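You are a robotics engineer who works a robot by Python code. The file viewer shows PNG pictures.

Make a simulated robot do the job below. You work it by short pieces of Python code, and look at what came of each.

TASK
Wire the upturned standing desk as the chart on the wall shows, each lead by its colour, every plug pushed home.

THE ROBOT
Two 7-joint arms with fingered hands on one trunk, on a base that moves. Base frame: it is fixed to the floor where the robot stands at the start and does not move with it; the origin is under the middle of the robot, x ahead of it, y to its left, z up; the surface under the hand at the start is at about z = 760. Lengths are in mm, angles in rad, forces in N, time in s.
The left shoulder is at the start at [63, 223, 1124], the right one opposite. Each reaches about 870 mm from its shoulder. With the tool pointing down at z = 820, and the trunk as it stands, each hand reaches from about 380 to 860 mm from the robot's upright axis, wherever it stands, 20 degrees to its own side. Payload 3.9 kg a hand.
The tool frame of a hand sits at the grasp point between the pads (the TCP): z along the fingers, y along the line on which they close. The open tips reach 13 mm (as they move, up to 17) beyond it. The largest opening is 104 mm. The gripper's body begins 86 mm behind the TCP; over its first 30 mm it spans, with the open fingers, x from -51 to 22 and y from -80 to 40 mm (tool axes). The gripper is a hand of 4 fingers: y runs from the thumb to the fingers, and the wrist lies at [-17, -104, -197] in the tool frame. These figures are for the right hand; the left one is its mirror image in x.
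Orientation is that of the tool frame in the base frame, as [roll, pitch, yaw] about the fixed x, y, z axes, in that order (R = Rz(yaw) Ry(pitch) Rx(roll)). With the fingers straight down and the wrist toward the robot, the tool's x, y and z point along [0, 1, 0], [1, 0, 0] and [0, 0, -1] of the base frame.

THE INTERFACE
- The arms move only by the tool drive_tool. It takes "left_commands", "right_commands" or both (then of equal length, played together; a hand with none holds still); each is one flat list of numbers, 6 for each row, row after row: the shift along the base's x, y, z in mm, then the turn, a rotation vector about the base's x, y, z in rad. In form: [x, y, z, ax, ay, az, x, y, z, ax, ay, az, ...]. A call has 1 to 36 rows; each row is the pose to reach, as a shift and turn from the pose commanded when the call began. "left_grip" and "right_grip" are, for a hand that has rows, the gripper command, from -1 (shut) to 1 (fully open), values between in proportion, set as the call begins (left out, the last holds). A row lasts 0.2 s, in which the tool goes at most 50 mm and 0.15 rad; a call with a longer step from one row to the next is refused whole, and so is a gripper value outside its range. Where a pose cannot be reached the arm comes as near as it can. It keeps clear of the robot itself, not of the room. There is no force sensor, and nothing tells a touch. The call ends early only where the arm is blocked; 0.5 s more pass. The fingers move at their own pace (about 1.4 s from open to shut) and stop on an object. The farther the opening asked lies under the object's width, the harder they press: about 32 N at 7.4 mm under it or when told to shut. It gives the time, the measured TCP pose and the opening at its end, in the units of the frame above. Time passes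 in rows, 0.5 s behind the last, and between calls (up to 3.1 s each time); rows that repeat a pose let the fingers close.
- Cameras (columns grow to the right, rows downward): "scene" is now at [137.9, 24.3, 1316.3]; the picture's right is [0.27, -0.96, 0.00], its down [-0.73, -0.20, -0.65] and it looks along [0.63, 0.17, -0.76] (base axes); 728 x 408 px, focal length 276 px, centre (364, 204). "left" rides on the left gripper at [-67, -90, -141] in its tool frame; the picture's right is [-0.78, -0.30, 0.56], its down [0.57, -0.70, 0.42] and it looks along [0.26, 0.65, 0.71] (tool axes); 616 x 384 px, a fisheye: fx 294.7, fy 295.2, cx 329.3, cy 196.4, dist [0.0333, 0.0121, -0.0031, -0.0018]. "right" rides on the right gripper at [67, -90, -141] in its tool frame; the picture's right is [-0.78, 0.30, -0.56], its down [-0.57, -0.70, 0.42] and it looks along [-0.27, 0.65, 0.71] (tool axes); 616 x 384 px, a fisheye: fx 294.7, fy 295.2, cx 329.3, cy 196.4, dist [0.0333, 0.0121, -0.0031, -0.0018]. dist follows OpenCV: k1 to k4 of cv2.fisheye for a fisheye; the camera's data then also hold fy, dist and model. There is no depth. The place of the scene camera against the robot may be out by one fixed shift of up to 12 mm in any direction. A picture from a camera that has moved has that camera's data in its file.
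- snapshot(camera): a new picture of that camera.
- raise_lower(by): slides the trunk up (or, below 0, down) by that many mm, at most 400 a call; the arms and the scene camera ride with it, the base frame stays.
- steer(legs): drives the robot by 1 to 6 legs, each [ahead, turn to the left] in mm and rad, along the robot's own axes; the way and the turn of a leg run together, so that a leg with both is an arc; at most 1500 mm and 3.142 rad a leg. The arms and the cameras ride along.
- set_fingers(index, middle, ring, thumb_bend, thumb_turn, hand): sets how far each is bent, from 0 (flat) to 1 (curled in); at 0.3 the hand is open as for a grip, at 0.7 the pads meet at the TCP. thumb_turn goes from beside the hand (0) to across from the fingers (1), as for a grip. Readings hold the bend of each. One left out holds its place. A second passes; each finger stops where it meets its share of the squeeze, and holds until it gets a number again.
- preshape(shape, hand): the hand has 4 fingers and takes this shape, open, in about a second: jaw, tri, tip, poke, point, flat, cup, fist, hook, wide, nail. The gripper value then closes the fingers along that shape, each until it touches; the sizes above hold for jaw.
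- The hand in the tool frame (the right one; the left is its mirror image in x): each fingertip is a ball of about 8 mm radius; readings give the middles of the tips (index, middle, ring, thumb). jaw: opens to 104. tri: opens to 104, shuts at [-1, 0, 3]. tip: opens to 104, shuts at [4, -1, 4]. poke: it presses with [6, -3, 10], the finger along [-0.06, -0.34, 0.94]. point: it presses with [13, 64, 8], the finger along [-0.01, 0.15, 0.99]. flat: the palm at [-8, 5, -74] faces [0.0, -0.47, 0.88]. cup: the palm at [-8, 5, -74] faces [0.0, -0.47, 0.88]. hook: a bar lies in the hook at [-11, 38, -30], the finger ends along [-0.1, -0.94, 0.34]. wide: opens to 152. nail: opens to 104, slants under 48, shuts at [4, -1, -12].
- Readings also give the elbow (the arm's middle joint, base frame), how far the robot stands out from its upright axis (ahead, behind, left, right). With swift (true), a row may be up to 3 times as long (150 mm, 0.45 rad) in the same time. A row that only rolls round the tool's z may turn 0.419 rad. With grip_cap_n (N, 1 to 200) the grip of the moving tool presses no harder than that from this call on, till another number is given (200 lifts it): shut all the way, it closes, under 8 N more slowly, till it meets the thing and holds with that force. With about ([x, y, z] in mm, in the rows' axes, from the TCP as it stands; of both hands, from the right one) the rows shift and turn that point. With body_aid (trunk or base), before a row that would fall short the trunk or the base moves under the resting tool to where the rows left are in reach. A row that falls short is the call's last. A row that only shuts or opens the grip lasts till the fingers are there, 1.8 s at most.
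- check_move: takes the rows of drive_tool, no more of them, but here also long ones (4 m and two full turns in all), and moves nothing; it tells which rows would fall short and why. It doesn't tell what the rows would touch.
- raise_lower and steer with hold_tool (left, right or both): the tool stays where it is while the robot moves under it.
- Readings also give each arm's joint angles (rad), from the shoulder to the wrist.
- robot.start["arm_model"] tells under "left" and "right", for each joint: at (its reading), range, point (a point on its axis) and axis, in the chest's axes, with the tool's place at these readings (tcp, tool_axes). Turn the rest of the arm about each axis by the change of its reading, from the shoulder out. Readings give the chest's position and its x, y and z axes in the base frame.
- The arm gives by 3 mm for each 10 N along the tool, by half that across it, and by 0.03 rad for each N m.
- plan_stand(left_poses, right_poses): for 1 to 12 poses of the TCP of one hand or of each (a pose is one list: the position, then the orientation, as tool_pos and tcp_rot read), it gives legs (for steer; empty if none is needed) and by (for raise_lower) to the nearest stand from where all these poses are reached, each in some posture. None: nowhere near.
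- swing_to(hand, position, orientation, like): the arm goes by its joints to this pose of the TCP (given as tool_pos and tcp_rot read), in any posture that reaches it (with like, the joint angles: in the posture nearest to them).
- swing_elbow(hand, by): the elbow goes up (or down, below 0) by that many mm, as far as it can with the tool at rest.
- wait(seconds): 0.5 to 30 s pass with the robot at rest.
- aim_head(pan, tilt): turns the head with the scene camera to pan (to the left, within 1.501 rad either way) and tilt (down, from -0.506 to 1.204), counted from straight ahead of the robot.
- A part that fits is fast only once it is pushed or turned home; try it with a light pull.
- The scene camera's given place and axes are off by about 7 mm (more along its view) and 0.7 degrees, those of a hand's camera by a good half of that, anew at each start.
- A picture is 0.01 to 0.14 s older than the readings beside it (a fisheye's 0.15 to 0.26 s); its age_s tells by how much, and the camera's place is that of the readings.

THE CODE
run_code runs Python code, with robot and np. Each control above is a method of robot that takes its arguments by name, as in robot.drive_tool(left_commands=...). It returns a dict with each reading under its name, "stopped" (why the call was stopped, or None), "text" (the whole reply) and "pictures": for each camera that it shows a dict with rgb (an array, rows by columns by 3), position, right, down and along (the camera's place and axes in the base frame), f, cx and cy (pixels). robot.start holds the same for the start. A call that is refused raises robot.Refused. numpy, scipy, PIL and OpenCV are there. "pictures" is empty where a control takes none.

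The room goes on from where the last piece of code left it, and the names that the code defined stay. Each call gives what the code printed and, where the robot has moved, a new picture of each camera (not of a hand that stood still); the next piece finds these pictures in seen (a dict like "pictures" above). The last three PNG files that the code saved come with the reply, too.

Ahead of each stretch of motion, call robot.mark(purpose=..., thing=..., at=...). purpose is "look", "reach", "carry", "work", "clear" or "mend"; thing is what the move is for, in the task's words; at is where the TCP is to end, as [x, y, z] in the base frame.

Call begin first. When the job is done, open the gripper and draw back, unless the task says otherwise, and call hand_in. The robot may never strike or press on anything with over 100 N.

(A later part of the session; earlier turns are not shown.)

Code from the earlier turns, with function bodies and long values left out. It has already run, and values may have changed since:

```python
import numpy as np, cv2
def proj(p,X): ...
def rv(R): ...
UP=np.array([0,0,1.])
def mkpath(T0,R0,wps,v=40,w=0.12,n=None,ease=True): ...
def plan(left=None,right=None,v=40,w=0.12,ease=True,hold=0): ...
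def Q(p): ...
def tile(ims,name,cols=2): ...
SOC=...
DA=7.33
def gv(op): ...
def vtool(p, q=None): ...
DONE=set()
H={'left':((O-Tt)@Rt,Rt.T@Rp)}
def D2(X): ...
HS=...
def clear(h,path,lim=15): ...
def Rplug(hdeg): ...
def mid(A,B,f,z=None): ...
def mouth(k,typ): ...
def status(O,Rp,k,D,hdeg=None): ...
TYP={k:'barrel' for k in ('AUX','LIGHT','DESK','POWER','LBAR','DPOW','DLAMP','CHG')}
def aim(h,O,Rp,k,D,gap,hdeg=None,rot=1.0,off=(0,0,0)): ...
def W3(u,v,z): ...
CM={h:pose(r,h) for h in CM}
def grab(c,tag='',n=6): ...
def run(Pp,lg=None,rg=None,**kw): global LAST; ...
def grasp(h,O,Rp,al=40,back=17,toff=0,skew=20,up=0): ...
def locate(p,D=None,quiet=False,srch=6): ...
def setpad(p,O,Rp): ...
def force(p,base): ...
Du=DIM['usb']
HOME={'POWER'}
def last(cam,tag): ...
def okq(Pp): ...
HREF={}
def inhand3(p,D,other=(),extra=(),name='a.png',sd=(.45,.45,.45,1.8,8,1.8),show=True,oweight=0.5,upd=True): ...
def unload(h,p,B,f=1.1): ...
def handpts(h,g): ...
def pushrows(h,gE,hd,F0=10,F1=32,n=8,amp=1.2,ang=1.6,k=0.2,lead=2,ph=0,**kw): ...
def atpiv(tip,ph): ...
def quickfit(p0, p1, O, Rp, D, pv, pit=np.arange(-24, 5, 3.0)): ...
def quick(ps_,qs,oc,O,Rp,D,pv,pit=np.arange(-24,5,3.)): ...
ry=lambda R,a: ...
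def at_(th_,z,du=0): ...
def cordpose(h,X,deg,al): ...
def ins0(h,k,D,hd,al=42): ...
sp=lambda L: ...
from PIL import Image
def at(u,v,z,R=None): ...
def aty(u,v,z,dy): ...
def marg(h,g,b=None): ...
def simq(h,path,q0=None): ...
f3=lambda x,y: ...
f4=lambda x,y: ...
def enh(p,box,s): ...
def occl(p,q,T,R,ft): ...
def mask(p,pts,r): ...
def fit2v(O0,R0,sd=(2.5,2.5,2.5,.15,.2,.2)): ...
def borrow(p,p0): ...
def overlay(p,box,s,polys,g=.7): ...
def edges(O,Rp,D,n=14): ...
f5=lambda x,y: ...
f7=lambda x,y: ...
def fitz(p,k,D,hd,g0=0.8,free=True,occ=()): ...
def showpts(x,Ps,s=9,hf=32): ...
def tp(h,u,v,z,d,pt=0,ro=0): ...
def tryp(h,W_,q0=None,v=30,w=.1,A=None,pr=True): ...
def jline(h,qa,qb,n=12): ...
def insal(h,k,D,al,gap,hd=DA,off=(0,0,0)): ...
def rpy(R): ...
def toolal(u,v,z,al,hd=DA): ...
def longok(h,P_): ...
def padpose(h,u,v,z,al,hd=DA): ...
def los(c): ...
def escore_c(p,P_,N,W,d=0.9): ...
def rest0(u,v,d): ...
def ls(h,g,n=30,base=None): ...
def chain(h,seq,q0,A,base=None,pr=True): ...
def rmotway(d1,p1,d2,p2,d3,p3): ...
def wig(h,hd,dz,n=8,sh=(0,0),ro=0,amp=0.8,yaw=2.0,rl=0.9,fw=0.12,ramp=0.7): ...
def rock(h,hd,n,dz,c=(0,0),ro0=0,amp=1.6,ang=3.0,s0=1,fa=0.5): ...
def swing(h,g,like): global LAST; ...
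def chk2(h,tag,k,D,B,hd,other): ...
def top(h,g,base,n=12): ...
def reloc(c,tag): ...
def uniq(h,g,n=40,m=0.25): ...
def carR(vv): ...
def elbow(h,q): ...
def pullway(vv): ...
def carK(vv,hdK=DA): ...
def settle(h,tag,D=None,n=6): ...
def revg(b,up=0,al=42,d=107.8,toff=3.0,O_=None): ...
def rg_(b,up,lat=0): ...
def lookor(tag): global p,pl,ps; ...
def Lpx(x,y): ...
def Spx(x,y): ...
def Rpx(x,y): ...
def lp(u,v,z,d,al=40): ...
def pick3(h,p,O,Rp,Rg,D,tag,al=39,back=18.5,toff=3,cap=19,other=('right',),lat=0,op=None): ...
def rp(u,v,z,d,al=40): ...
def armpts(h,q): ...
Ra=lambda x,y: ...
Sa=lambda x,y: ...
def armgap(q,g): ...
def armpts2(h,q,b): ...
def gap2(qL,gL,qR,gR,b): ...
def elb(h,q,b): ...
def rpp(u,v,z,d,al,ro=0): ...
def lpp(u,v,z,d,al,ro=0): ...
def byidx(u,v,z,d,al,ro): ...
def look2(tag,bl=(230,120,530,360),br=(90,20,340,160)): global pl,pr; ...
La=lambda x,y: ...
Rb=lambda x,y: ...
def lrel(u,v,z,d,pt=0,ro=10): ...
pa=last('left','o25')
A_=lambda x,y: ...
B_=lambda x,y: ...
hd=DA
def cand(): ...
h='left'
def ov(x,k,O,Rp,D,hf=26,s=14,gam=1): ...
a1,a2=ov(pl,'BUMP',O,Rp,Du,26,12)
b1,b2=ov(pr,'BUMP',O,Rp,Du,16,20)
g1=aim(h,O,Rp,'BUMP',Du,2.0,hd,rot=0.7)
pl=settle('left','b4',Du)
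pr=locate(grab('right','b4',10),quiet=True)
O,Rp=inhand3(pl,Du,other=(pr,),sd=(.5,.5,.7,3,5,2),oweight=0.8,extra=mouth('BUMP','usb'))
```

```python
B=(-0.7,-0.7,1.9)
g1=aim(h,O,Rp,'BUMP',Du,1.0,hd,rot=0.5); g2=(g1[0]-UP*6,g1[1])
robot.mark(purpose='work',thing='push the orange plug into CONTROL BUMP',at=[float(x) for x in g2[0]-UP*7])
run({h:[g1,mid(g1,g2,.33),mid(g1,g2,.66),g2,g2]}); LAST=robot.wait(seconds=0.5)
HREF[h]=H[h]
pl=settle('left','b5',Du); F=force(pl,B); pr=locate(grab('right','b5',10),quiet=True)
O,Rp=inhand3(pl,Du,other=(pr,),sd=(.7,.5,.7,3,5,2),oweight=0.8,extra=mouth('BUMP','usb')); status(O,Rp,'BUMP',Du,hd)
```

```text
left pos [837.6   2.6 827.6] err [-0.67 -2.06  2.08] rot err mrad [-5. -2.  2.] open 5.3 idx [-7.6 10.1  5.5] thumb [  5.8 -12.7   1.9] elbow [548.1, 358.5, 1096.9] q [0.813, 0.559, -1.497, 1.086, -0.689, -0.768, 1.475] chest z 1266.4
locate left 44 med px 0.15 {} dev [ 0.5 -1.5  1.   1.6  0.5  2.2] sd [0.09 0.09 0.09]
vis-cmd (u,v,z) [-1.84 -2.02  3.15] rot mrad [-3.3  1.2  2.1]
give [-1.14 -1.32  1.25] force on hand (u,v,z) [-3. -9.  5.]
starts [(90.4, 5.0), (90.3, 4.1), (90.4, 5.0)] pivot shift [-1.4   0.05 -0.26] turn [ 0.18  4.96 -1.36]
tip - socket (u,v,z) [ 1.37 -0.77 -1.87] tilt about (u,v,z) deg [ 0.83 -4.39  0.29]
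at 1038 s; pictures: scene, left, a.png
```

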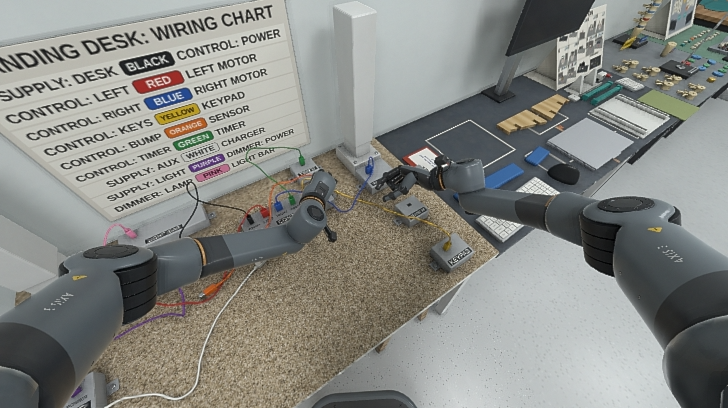

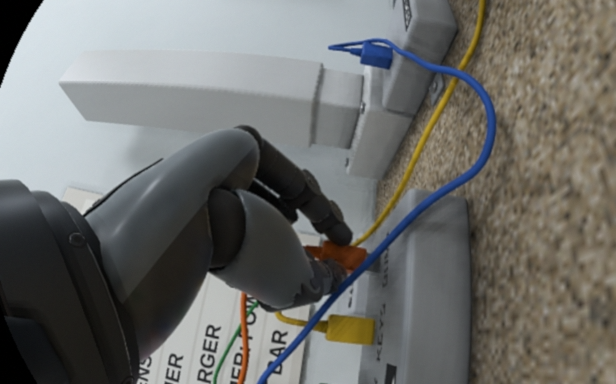

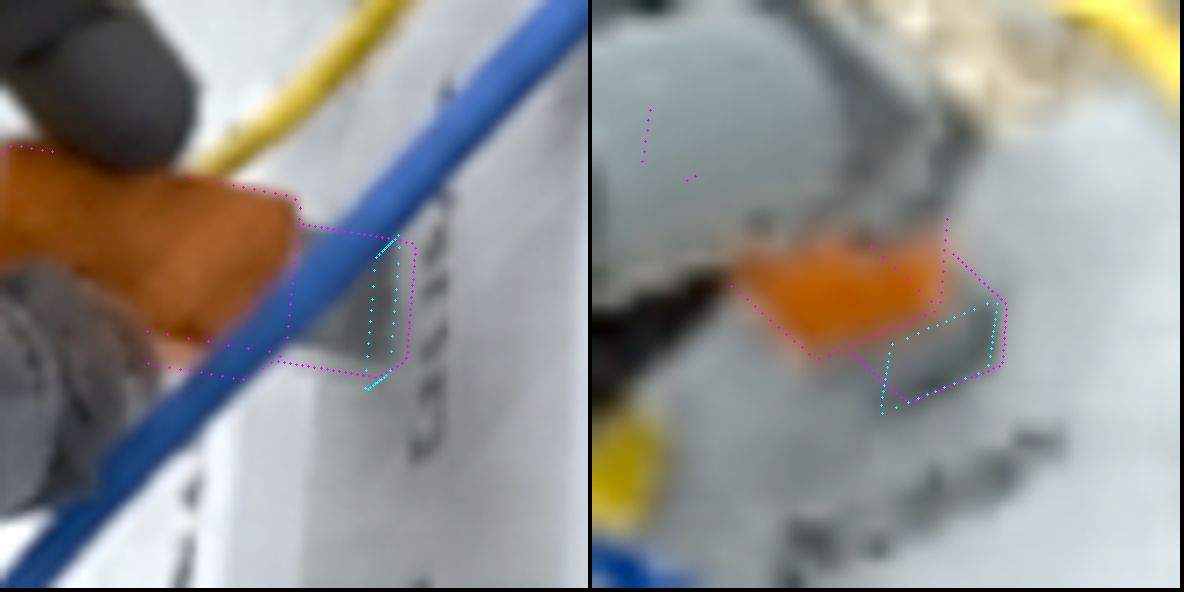

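```python
gE=(CM[h][0]+W3(1.0,0.5,-8.3),CM[h][1])
rows=pushrows(h,gE,hd,F0=8,F1=18,n=8,amp=0.9,ang=1.4,lead=5); print(okq({h:rows}))
run({h:rows},lg=-1,grip_cap_n=21); LAST=robot.wait(seconds=0.5)
pl,O,Rp,gap,lean=chk2(h,'b6','BUMP',Du,B,hd,('right',))
```

```text
True
left pos [838.1   3.2 819. ] err [-1.86 -3.77  5.4 ] rot err mrad [-2. -3. -6.] open 4.8 idx [-7.6 10.1  5.5] thumb [ 6.7 -9.3  2. ] elbow [544.5, 353.1, 1091.3] q [0.81, 0.534, -1.51, 1.04, -0.717, -0.778, 1.538] chest z 1265.2
locate left 44 med px 0.2 {} dev [-0.1 -1.4  0.5  2.3  0.3  2.4] sd [0.08 0.09 0.09]
vis-cmd (u,v,z) [-3.11 -3.42  7.74] rot mrad [-2.5 -2.1 -3. ]
give [-2.41 -2.72  5.84] force on hand (u,v,z) [ -2. -18.  27.]
pads [array([ -2.9, -13. ,  18.6]), array([-3.9, 11. , 22.3])]
BUMP b6 GAP 4.95 offset [ 0.05 -0.04] lean [ 2.13 -1.32  0.27] score 59
[array([-14.1,  12.1,   2.5]), array([-17. , -12. ,   3.3])] lean fwd/left [-1.6 -1.9]
at 1041 s; pictures: scene, left, a.png
```

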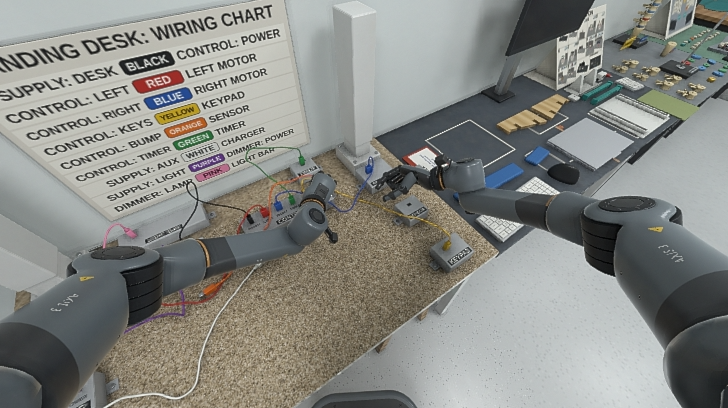

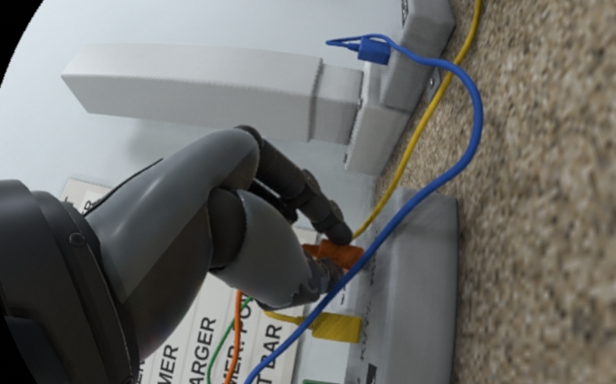

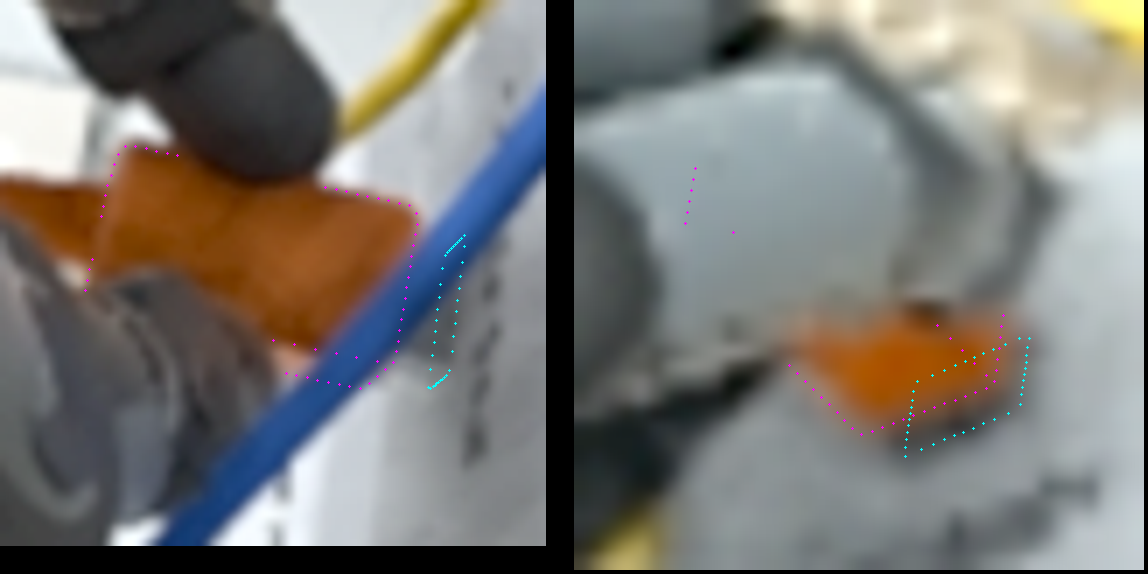

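```python
run({h:rock(h,hd,8,4.8,c=(0.8,0.6),amp=1.3,ang=2.4)},lg=-1,grip_cap_n=25); LAST=robot.wait(seconds=0.5)
pl,O,Rp,gap,lean=chk2(h,'b7','BUMP',Du,B,hd,('right',))
```

```text
left pos [837.8   5.4 815.2] err [-2.88 -2.27  6.4 ] rot err mrad [-5. -4. -0.] open 4.8 idx [-7.9 11.8  5.4] thumb [10.4 -7.2  1.5] elbow [541.4, 353.2, 1089.9] q [0.799, 0.515, -1.499, 1.009, -0.735, -0.775, 1.55] chest z 1265.5
locate left 43 med px 0.17 {} dev [ 1.1 -1.1  1.4  1.2  1.   3.2] sd [0.07 0.08 0.08]
vis-cmd (u,v,z) [-4.2  -3.66  8.78] rot mrad [-5.1 -4.1  4.6]
give [-3.5  -2.96  6.88] force on hand (u,v,z) [ -5. -20.  31.]
pads [array([ -2.8, -14.3,  15.4]), array([-1.9, 11.6, 22. ])]
BUMP b7 GAP 4.77 offset [ 0.01 -0.02] lean [ 3.17 -0.48  0.11] score 57
[array([-11.4,  13.2,   2.7]), array([-16.6, -13. ,   1.7])] lean fwd/left [-0.9 -3.1]
at 1046 s; pictures: scene, left, a.png
```

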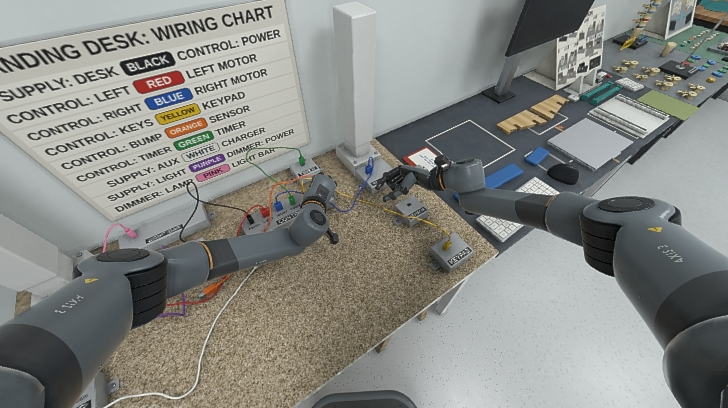

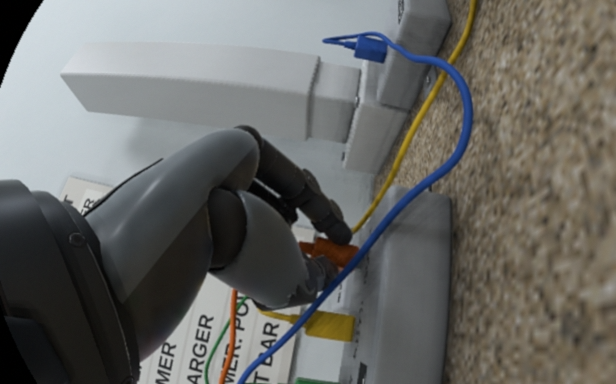

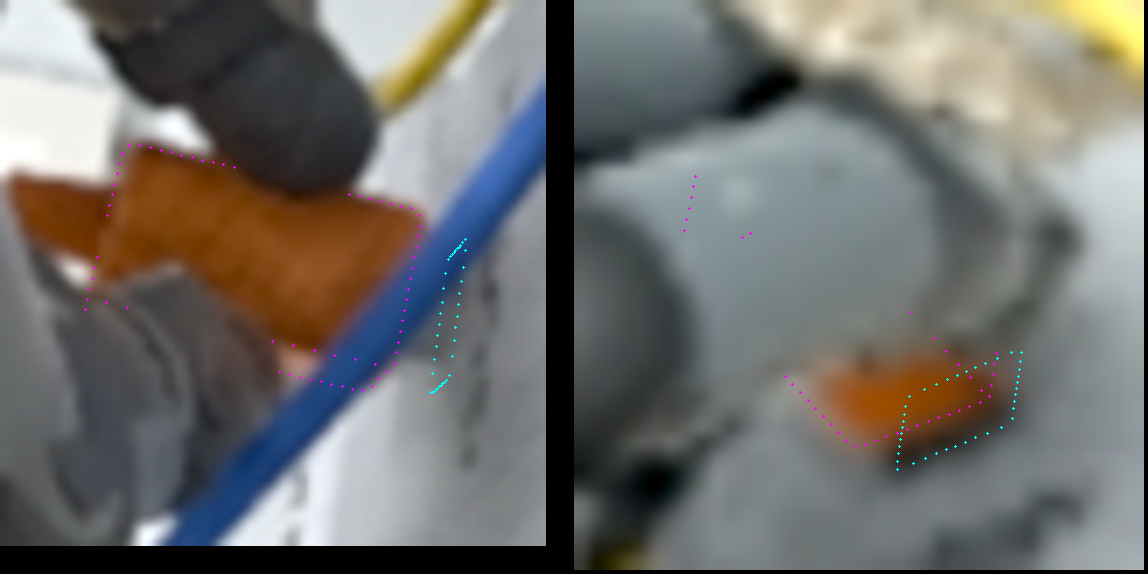

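```python
gv_=vtool(pl); X,r=handpts('left',gv_); names=list(HS)+['tcp']
print([(names[i],D2(X[i]).round().tolist()) for i in range(len(X)) if names[i] in ('thMCP','thIP','idxDIP','cam','wrist','palm')]); clear('left',[gv_],20)
pr=locate(grab('right','b7',12),quiet=True)
tile([enh(pl,(220,190,420,384),5),enh(pr,(190,120,310,240),8)],'a.png',2); _=fitz(pl,'KEYS',Du,DA)
```

```text
[('cam', [643.0, -53.0, 830.0]), ('wrist', [655.0, -3.0, 913.0]), ('palm', [745.0, -75.0, 884.0]), ('idxDIP', [827.0, -131.0, 828.0]), ('thMCP', [776.0, -73.0, 832.0]), ('thIP', [804.0, -83.0, 813.0])]
clear left [(4.9, ('thIP', 'CONTROL'), 0), (18.8, ('thIP', 'plug KEYS'), 0)]
b7 KEYS gap 0.28 side 0.23 lean -0.2 yaw 9.1
at 1046 s; pictures: none, as the robot has not moved
```

```python
Image.fromarray(enh(pl,(220,190,420,384),6)).save('c.png'); Image.fromarray(enh(pr,(170,120,310,240),9)).save('d.png')
print(np.degrees(np.arcsin(-gv_[1][2,2])), D2(gv_[1][:,0]),D2(gv_[1][:,1]),D2(gv_[1][:,2]))
g=ins0('left','BUMP',Du,DA,39); print('nominal',D2(g[1][:,0]),D2(g[1][:,1]),D2(g[1][:,2]), np.degrees(D2(rv(gv_[1]@g[1].T))))
```

```text
40.158320200528124 [0.55 0.52 0.65] [ 0.33 -0.85  0.41] [ 0.76 -0.01 -0.64]
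nominal [0.62 0.24 0.75] [ 0.13 -0.97  0.21] [ 0.78 -0.03 -0.63] [-12.85   1.52  11.96]
at 1046 s; pictures: c.png, d.png
```

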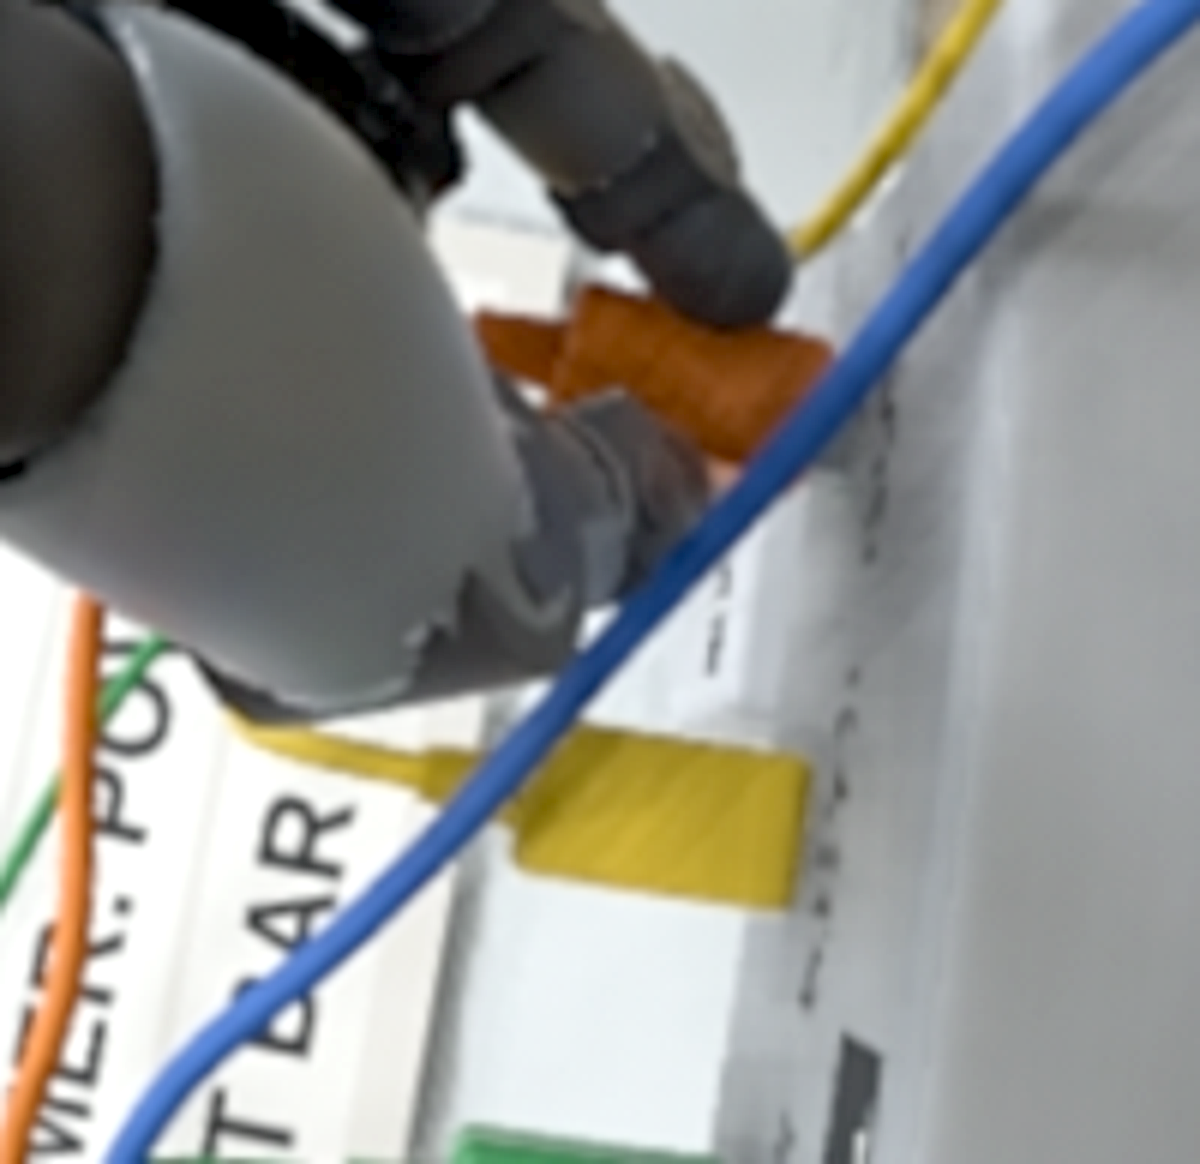

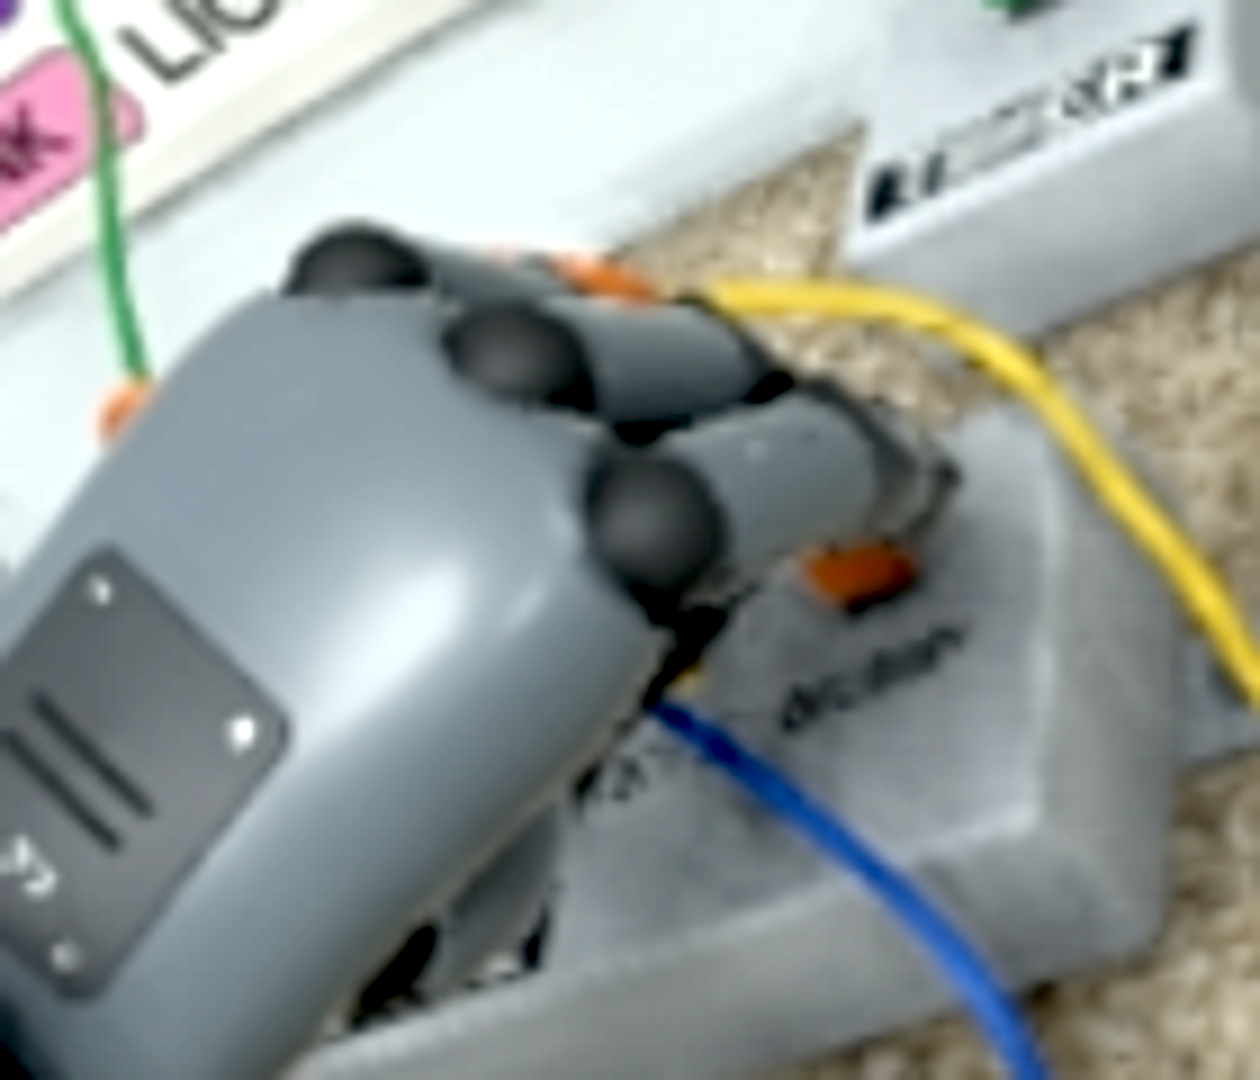

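```python
gU=unload(h,pl,B,0.95)
Rn=Rplug(hd); On=SOC['BUMP']+UP*4.8
goal=grasp(h,On,Rn,39,20.5,1.8,14); gN=(goal[0]-W3(*B),goal[1])
print(D2(gN[0]-gU[0]),np.degrees(D2(rv(gN[1]@gU[1].T)))); clear(h,[gN],12)
robot.mark(purpose='mend',thing='take the wedged orange plug in CONTROL BUMP anew',at=[float(x) for x in gN[0]])
run(plan(left=[gU],v=6,ease=False))
run({h:[gU,gU,gU]+mkpath(*gU,[gN],4,.07)+[gN]},lg=gv(22)); LAST=robot.wait(seconds=0.5)
pl,O,Rp,gap,lean=chk2(h,'b8','BUMP',Du,B,hd,('right',))
```

```text
[ 4.18 -0.07 11.83] [ 12.53  -1.75 -11.73]
clear left [(7.1, ('thIP', 'plug KEYS'), 0)]
left pos [838.4   4.2 816.1] err [ 0.66 -0.26  0.77] rot err mrad [-6.  1.  2.] open 4.7 idx [-7.9 11.8  5.4] thumb [ 8.6 -7.   1. ] elbow [544.5, 353.6, 1091.3] q [0.798, 0.524, -1.492, 1.031, -0.724, -0.778, 1.532] chest z 1265.5
left pos [842.    4.  827.3] err [ 0.11 -0.92  0.14] rot err mrad [-0. -4.  4.] open 21.4 idx [-7.7 18.4  3.7] thumb [  0.1 -20.    2.9] elbow [562.8, 370.8, 1119.1] q [0.876, 0.62, -1.559, 1.121, -0.627, -0.611, 1.276] chest z 1265.7
locate left 39 med px 0.15 {} dev [ 1.  -1.   1.9  0.6 -0.7  1.3] sd [0.11 0.1  0.1 ]
vis-cmd (u,v,z) [-0.88 -0.89  1.76] rot mrad [ 0.1 -1.   6.2]
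give [-0.18 -0.19 -0.14] force on hand (u,v,z) [-1. -1. -1.]
pads [array([ -1.6, -19.9,  26.2]), array([-2.6, 19.2, 24.7])]
BUMP b8 GAP 4.33 offset [-0.   -0.03] lean [-0.83 -0.51 -1.58] score 53
[array([-21.6,  20.4,   0.8]), array([-20.6, -18.8,   2.9])] lean fwd/left [-0.4  0.9]
at 1050 s; pictures: scene, left, a.png
```

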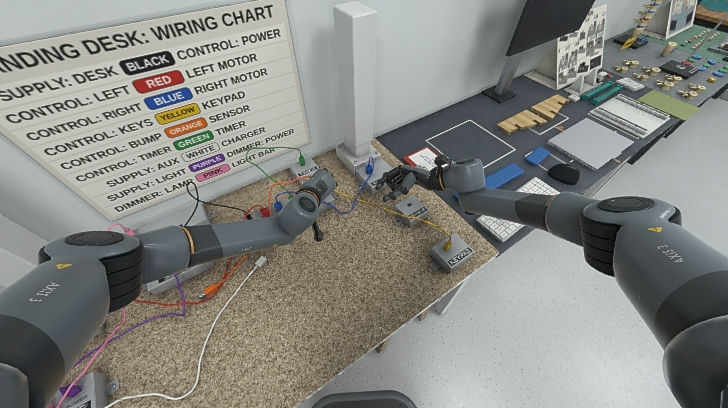

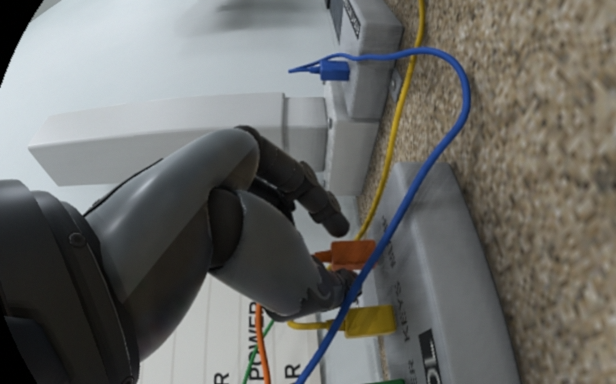

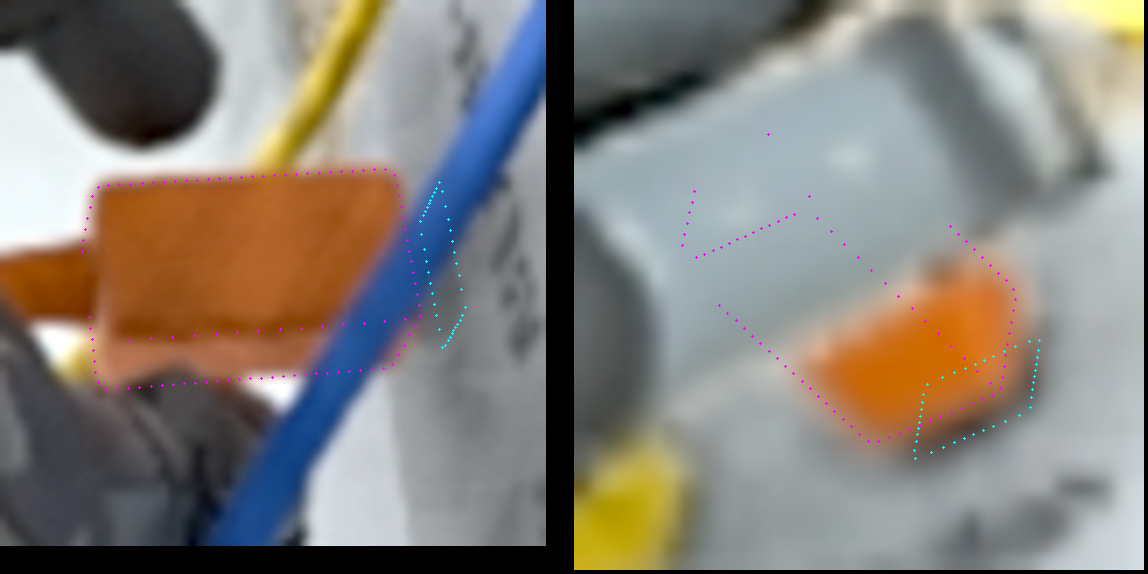

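```python
g=CM[h]
robot.mark(purpose='work',thing='push the orange plug home in CONTROL BUMP',at=[float(x) for x in g[0]-UP*5])
run({h:[g]},lg=-1,grip_cap_n=12); run({h:[g]},lg=-1,grip_cap_n=25)
gE=(g[0]-UP*3.5,g[1]); rows=pushrows(h,gE,hd,F0=8,F1=20,n=6,amp=1.1,ang=2.0,lead=3)
run({h:rows}); LAST=robot.wait(seconds=0.5)
pl,O,Rp,gap,lean=chk2(h,'b9','BUMP',Du,B,hd,('right',))
```

```text
left pos [842.    4.2 827.1] err [ 0.11 -0.72 -0.06] rot err mrad [-1.  2.  5.] open 5.9 idx [-7.4 12.5  3.8] thumb [  1.1 -12.7   2.3] elbow [562.8, 370.8, 1119.1] q [0.874, 0.621, -1.557, 1.121, -0.63, -0.609, 1.279] chest z 1265.7
left pos [842.3   3.9 826.8] err [ 0.41 -1.02 -0.36] rot err mrad [-4.  2.  4.] open 5.2 idx [-7.4 12.5  3.8] thumb [  1.5 -12.4   3. ] elbow [559.1, 369.1, 1116.9] q [0.874, 0.62, -1.557, 1.119, -0.632, -0.609, 1.281] chest z 1265.2
left pos [842.2   4.4 824.3] err [-0.57 -2.4   4.63] rot err mrad [-9. -4. -1.] open 5.6 idx [-7.4 12.5  3.8] thumb [  3.  -11.1   1.5] elbow [557.4, 370.5, 1110.0] q [0.841, 0.6, -1.513, 1.089, -0.688, -0.614, 1.321] chest z 1265.5
locate left 38 med px 0.12 {} dev [-0.5 -1.7  1.3  1.4  0.2  2.3] sd [0.1  0.09 0.1 ]
vis-cmd (u,v,z) [-1.74 -2.87  6.81] rot mrad [-8.6 -0.6  0.8]
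give [-1.04 -2.17  4.91] force on hand (u,v,z) [  3. -15.  25.]
pads [array([ -1.6, -14.5,  23.3]), array([-0.8, 11.1, 26.7])]
BUMP b9 GAP 3.90 offset [ 0.03 -0.01] lean [ 2.56  1.08 -0.65] score 55
[array([-20. ,  13.3,   2. ]), array([-22.3, -12.5,   1.5])] lean fwd/left [ 0.7 -2.7]
at 1055 s; pictures: scene, left, a.png
```

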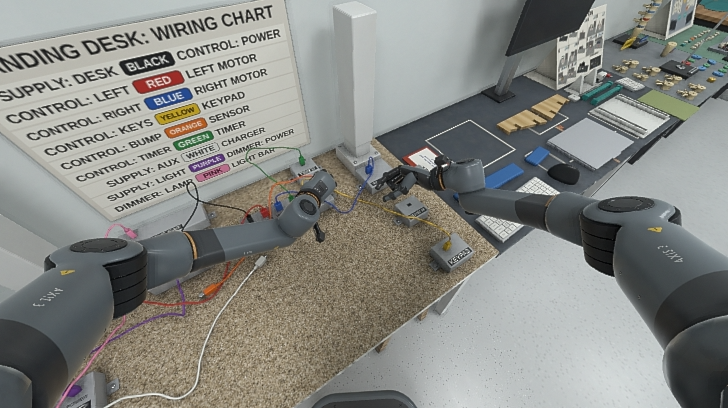

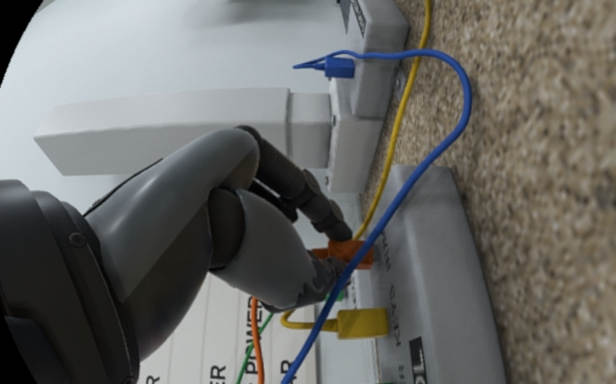

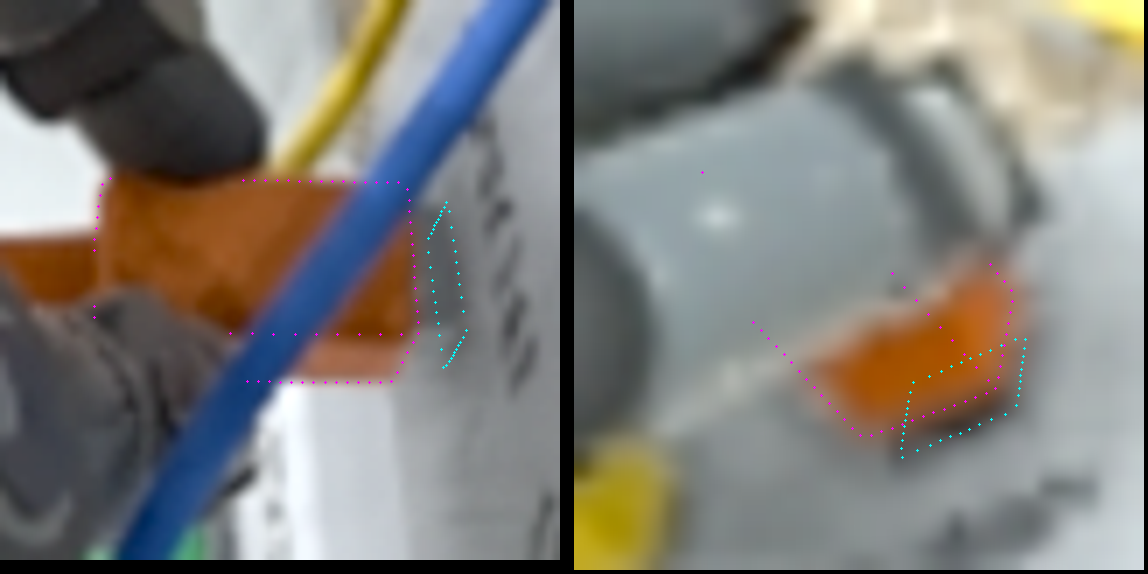

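```python
run({h:rock(h,hd,4,2.2,c=(0,2.2),ro0=-1.5,amp=1.4,ang=2.4)}); LAST=robot.wait(seconds=0.5)
pl,O,Rp,gap,lean=chk2(h,'b10','BUMP',Du,B,hd,('right',))
```

```text
left pos [842.6   4.8 822.4] err [ 0.13 -4.33  4.92] rot err mrad [-10.  -9.  -3.] open 5.1 idx [-7.4 12.5  3.8] thumb [  3.  -11.1   1.5] elbow [552.7, 371.4, 1109.4] q [0.827, 0.6, -1.503, 1.075, -0.754, -0.611, 1.386] chest z 1266.0
locate left 41 med px 0.12 {} dev [ 0.1 -0.3 -0.4  2.  -0.2  1.1] sd [0.1  0.09 0.1 ]
vis-cmd (u,v,z) [-2.13 -3.77  7.85] rot mrad [-10.9  -5.5  -1. ]
give [-1.43 -3.07  5.95] force on hand (u,v,z) [  3. -21.  30.]
pads [array([ -2. , -13.2,  22.5]), array([-1.1, 12.5, 25.2])]
BUMP b10 GAP 3.16 offset [0.04 0.  ] lean [ 0.97  2.28 -0.5 ] score 55
[array([-19.5,  12.8,   3. ]), array([-21.8, -13. ,   2.4])] lean fwd/left [ 2.1 -1.3]
at 1058 s; pictures: scene, a.png
```

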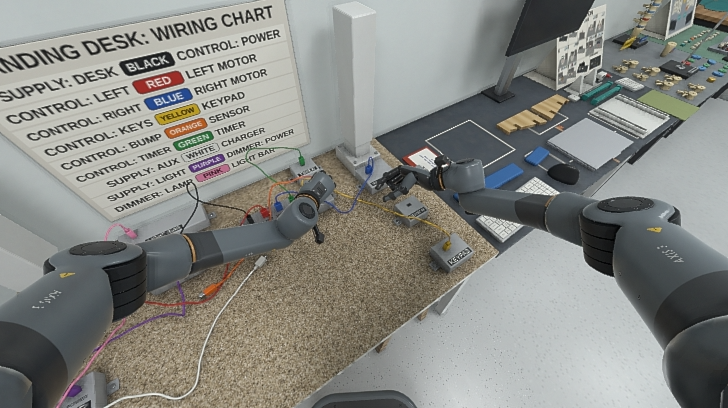

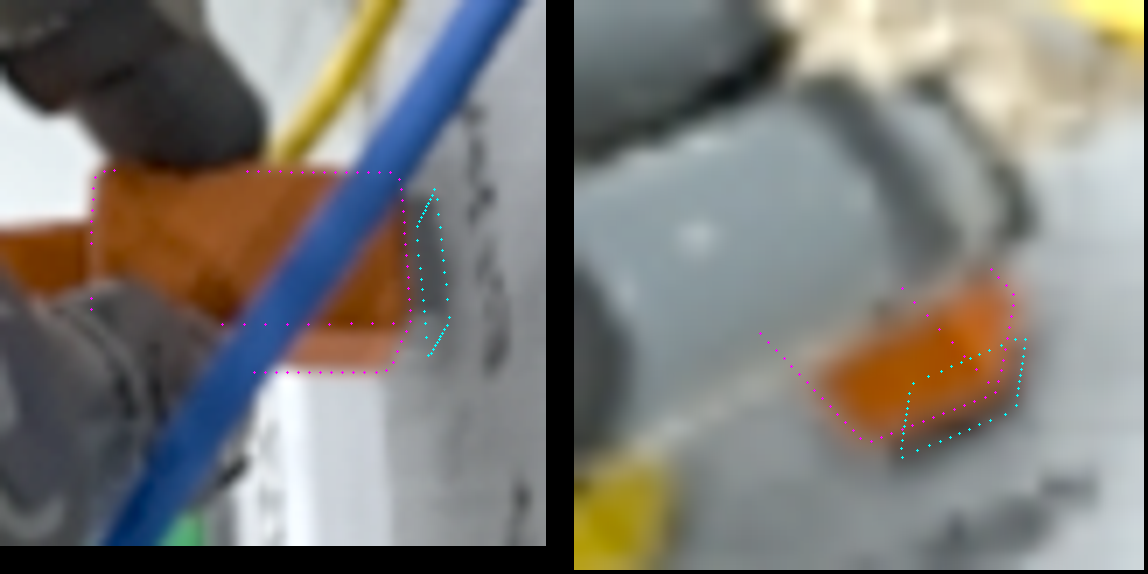

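```python
run({h:rock(h,hd,8,3.2,c=(-0.7,1.0),ro0=-0.5,amp=1.6,ang=2.8)},lg=-1,grip_cap_n=27); LAST=robot.wait(seconds=0.5)
pl,O,Rp,gap,lean=chk2(h,'b11','BUMP',Du,B,hd,('right',))
```

```text
left pos [840.8   6.8 819.8] err [-0.84 -3.28  5.52] rot err mrad [-13.  -5.   4.] open 3.9 idx [-8.3 12.8  5.3] thumb [ 5.  -8.4  1.7] elbow [546.7, 371.4, 1099.7] q [0.798, 0.592, -1.459, 1.063, -0.792, -0.599, 1.389] chest z 1265.4
locate left 43 med px 0.11 {} dev [-0.6 -2.2  1.7  1.3 -0.8  1.1] sd [0.09 0.08 0.09]
vis-cmd (u,v,z) [-1.84 -4.42  8.31] rot mrad [-14.7  -1.9   3.5]
give [-1.14 -3.72  6.41] force on hand (u,v,z) [  5. -26.  33.]
pads [array([ -1.7, -13.5,  18.4]), array([ 0.2, 11. , 24.4])]
BUMP b11 GAP 2.05 offset [0.04 0.01] lean [ 2.56  1.55 -0.8 ] score 56
[array([-16.9,  12.5,   2.2]), array([-21.8, -12.2,   0.8])] lean fwd/left [ 1.2 -2.7]
at 1062 s; pictures: scene, a.png
```

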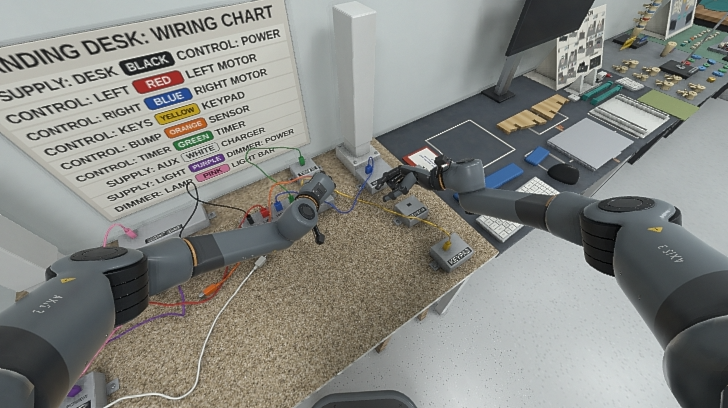

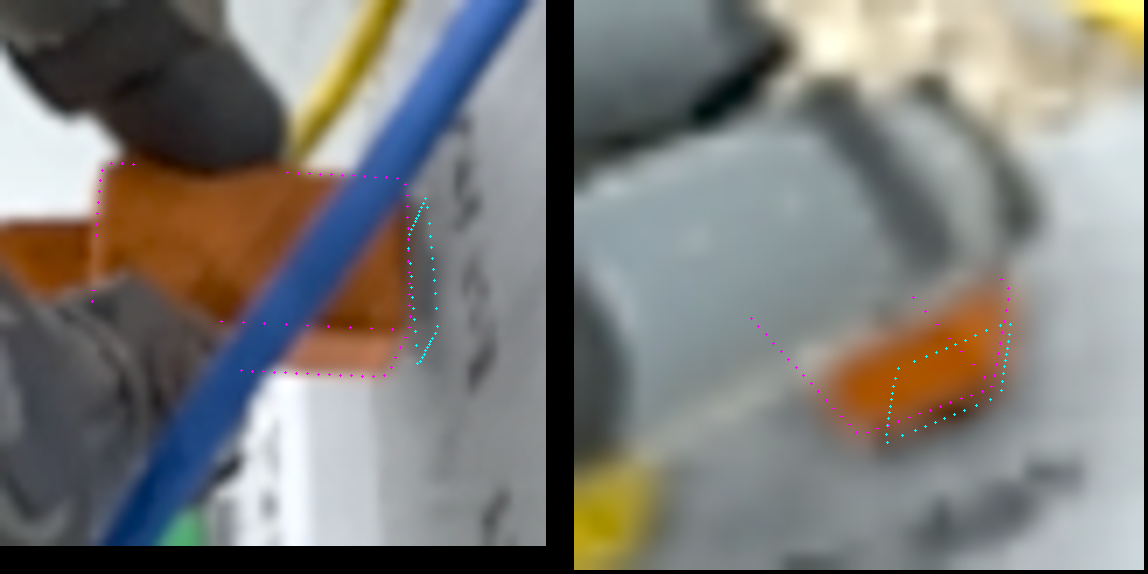

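```python
run({h:rock(h,hd,6,1.6,c=(-0.3,2.6),ro0=-1.0,amp=1.6,ang=2.6,s0=1)}); LAST=robot.wait(seconds=0.5)
pl,O,Rp,gap,lean=chk2(h,'b12','BUMP',Du,B,hd,('right',))
```

```text
left pos [840.5   6.4 819. ] err [-0.5  -6.31  6.32] rot err mrad [-12.  -7.  -4.] open 3.7 idx [-8.2 13.7  4.6] thumb [ 4.9 -7.5  1.1] elbow [541.5, 378.9, 1090.0] q [0.763, 0.588, -1.407, 1.056, -0.857, -0.578, 1.407] chest z 1265.4
locate left 42 med px 0.11 {} dev [ 0.3 -0.4 -0.5  1.6 -0.6  1.6] sd [0.1  0.08 0.1 ]
vis-cmd (u,v,z) [-2.19 -5.36  8.17] rot mrad [-12.   -4.1  -2.2]
give [-1.49 -4.66  6.27] force on hand (u,v,z) [  2. -32.  32.]
pads [array([ -2.7, -12.6,  17.7]), array([-0.8, 11.9, 23.1])]
BUMP b12 GAP 0.79 offset [0.06 0.02] lean [ 0.85  1.71 -0.66] score 56
[array([-17. ,  12.3,   3.3]), array([-22.1, -12.2,   1.8])] lean fwd/left [ 1.6 -1.1]
at 1066 s; pictures: scene, a.png
```

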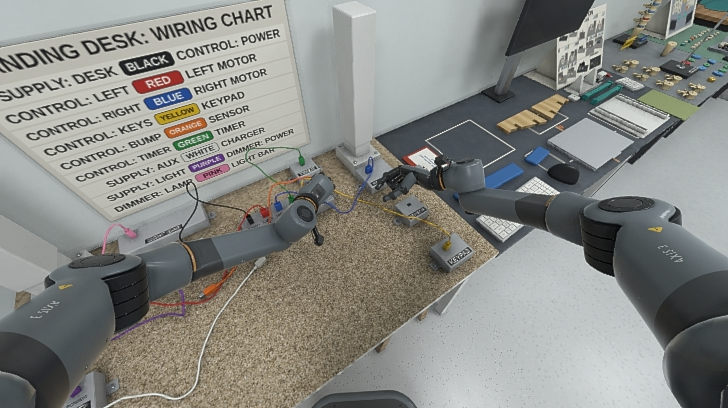

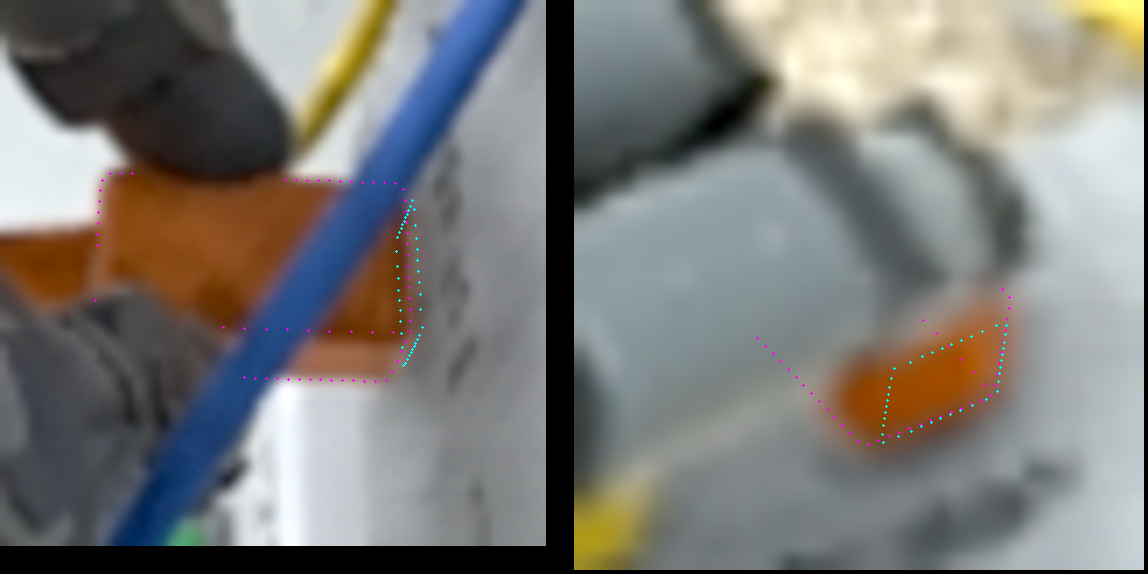

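```python
run({h:rock(h,hd,4,1.1,c=(-0.5,0.6),ro0=0,amp=1.5,ang=2.6,s0=1)}); LAST=robot.wait(seconds=0.5)
pl,O,Rp,gap,lean=chk2(h,'b13','BUMP',Du,B,hd,('right',)); _=fitz(pl,'KEYS',Du,DA);_=fitz(pl,'BUMP',Du,DA)
```

```text
left pos [840.5   8.4 818.5] err [ 0.07 -4.85  6.92] rot err mrad [-11.  -4.  -6.] open 3.4 idx [-8.4 14.   5.9] thumb [ 4.9 -7.5  1.1] elbow [540.7, 377.6, 1092.8] q [0.745, 0.585, -1.375, 1.054, -0.871, -0.565, 1.389] chest z 1265.4
locate left 42 med px 0.14 {} dev [ 0.9 -0.4  0.7 -0.4 -1.6  1.8] sd [0.1  0.08 0.1 ]
vis-cmd (u,v,z) [-2.12 -5.27  8.74] rot mrad [-10.3  -2.4  -3.5]
give [-1.42 -4.57  6.84] force on hand (u,v,z) [  4. -32.  35.]
pads [array([ -2.3, -12.4,  16.3]), array([-1.2, 12.5, 22.6])]
BUMP b13 GAP 0.38 offset [0.07 0.09] lean [-0.04  1.32 -1.57] score 56
[array([-15.8,  12.5,   2.5]), array([-22.2, -12.4,   2.2])] lean fwd/left [ 1.3 -0.1]
b13 KEYS gap 0.46 side -0.37 lean -0.0 yaw 0.4
b13 BUMP gap 0.44 side 0.41 lean 0.3 yaw 2.6
at 1068 s; pictures: scene, a.png
```

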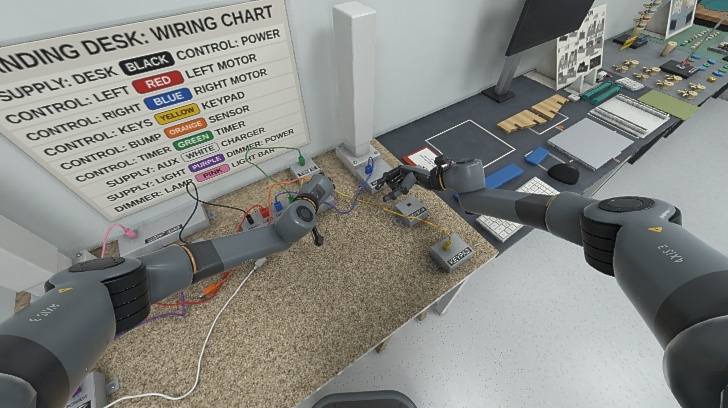

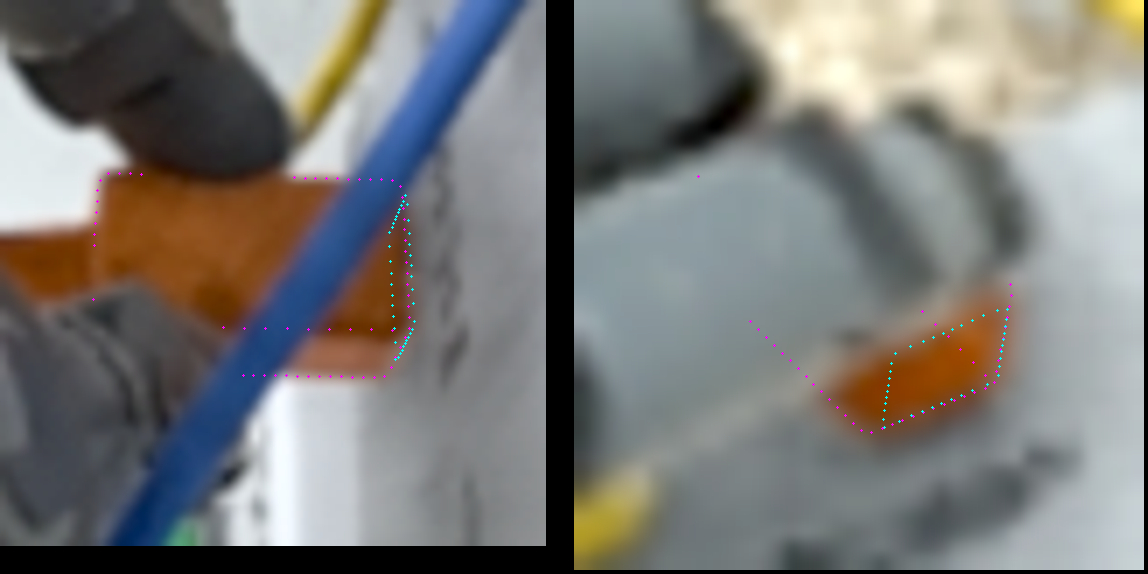

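```python
gU=unload(h,pl,B,0.95); gB=(gU[0]+W3(-26,-2,8),gU[1]); gC=(gB[0]+W3(-30,-8,70),gB[1])
P0=[gU,gU]+mkpath(*gU,[gB],11,.13,ease=False)+mkpath(*gB,[gC],24,.13); clear(h,P0[2:],10); r=okq({h:P0}); assert r is True,r
robot.mark(purpose='clear',thing='let go of the orange plug in CONTROL BUMP',at=[float(x) for x in gC[0]])
run(plan(left=[gU],v=6,ease=False)); run({h:P0},lg=gv(25)); DONE.add('BUMP'); HOME.add('BUMP'); LAST=robot.wait(seconds=0.5)
pl=settle('left','b14'); pr=locate(grab('right','b14',10),quiet=True); ps=locate(grab('scene','b14',10),quiet=True)
for x in (pl,pr): 
    for k in ('BUMP','KEYS','TIMER'): _=fitz(x,k,Du,DA)
Image.fromarray(enh(pr,(100,50,380,270),6)).save('a.png'); Image.fromarray(enh(pl,(280,100,616,384),5)).save('b.png')
```

```text
clear left []
left pos [839.5   7.7 819. ] err [-0.15 -1.07  0.92] rot err mrad [-5. -1. -3.] open 3.2 idx [-8.4 13.5  5.3] thumb [ 5.3 -8.6  2.1] elbow [539.5, 379.6, 1093.4] q [0.747, 0.586, -1.375, 1.07, -0.84, -0.569, 1.354] chest z 1265.6
left pos [786.8  -8.  894.9] err [ 1.42  0.29 -1.18] rot err mrad [-1.  1. -1.] open 27.9 idx [-9.2 19.4  3.6] thumb [ -0.6 -22.3   3.7] elbow [551.1, 405.7, 1110.7] q [0.775, 0.721, -1.389, 1.517, -0.525, -0.815, 1.018] chest z 1264.8
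locate left 118 med px 0.11 0 dev [-0.1  0.3  0.8  0.   0.7  3. ] sd [0.09 0.09 0.11]
vis-cmd (u,v,z) [-0.31 -1.25  1.97] rot mrad [ 1.6  1.6 -0.5]
b14 BUMP gap 1.40 side -0.21 lean -1.0 yaw 1.0
b14 KEYS gap 0.51 side 0.09 lean -0.5 yaw 4.6
b14 TIMER gap 5.84 side -0.70 lean -0.8 yaw 2.6
b14 BUMP gap 0.55 side 0.31 lean 1.2 yaw 29.1
b14 KEYS gap 0.66 side 0.88 lean 2.3 yaw 15.4
b14 TIMER gap 5.26 side 0.26 lean 4.0 yaw 21.7
at 1073 s; pictures: scene, left, a.png, b.png
```

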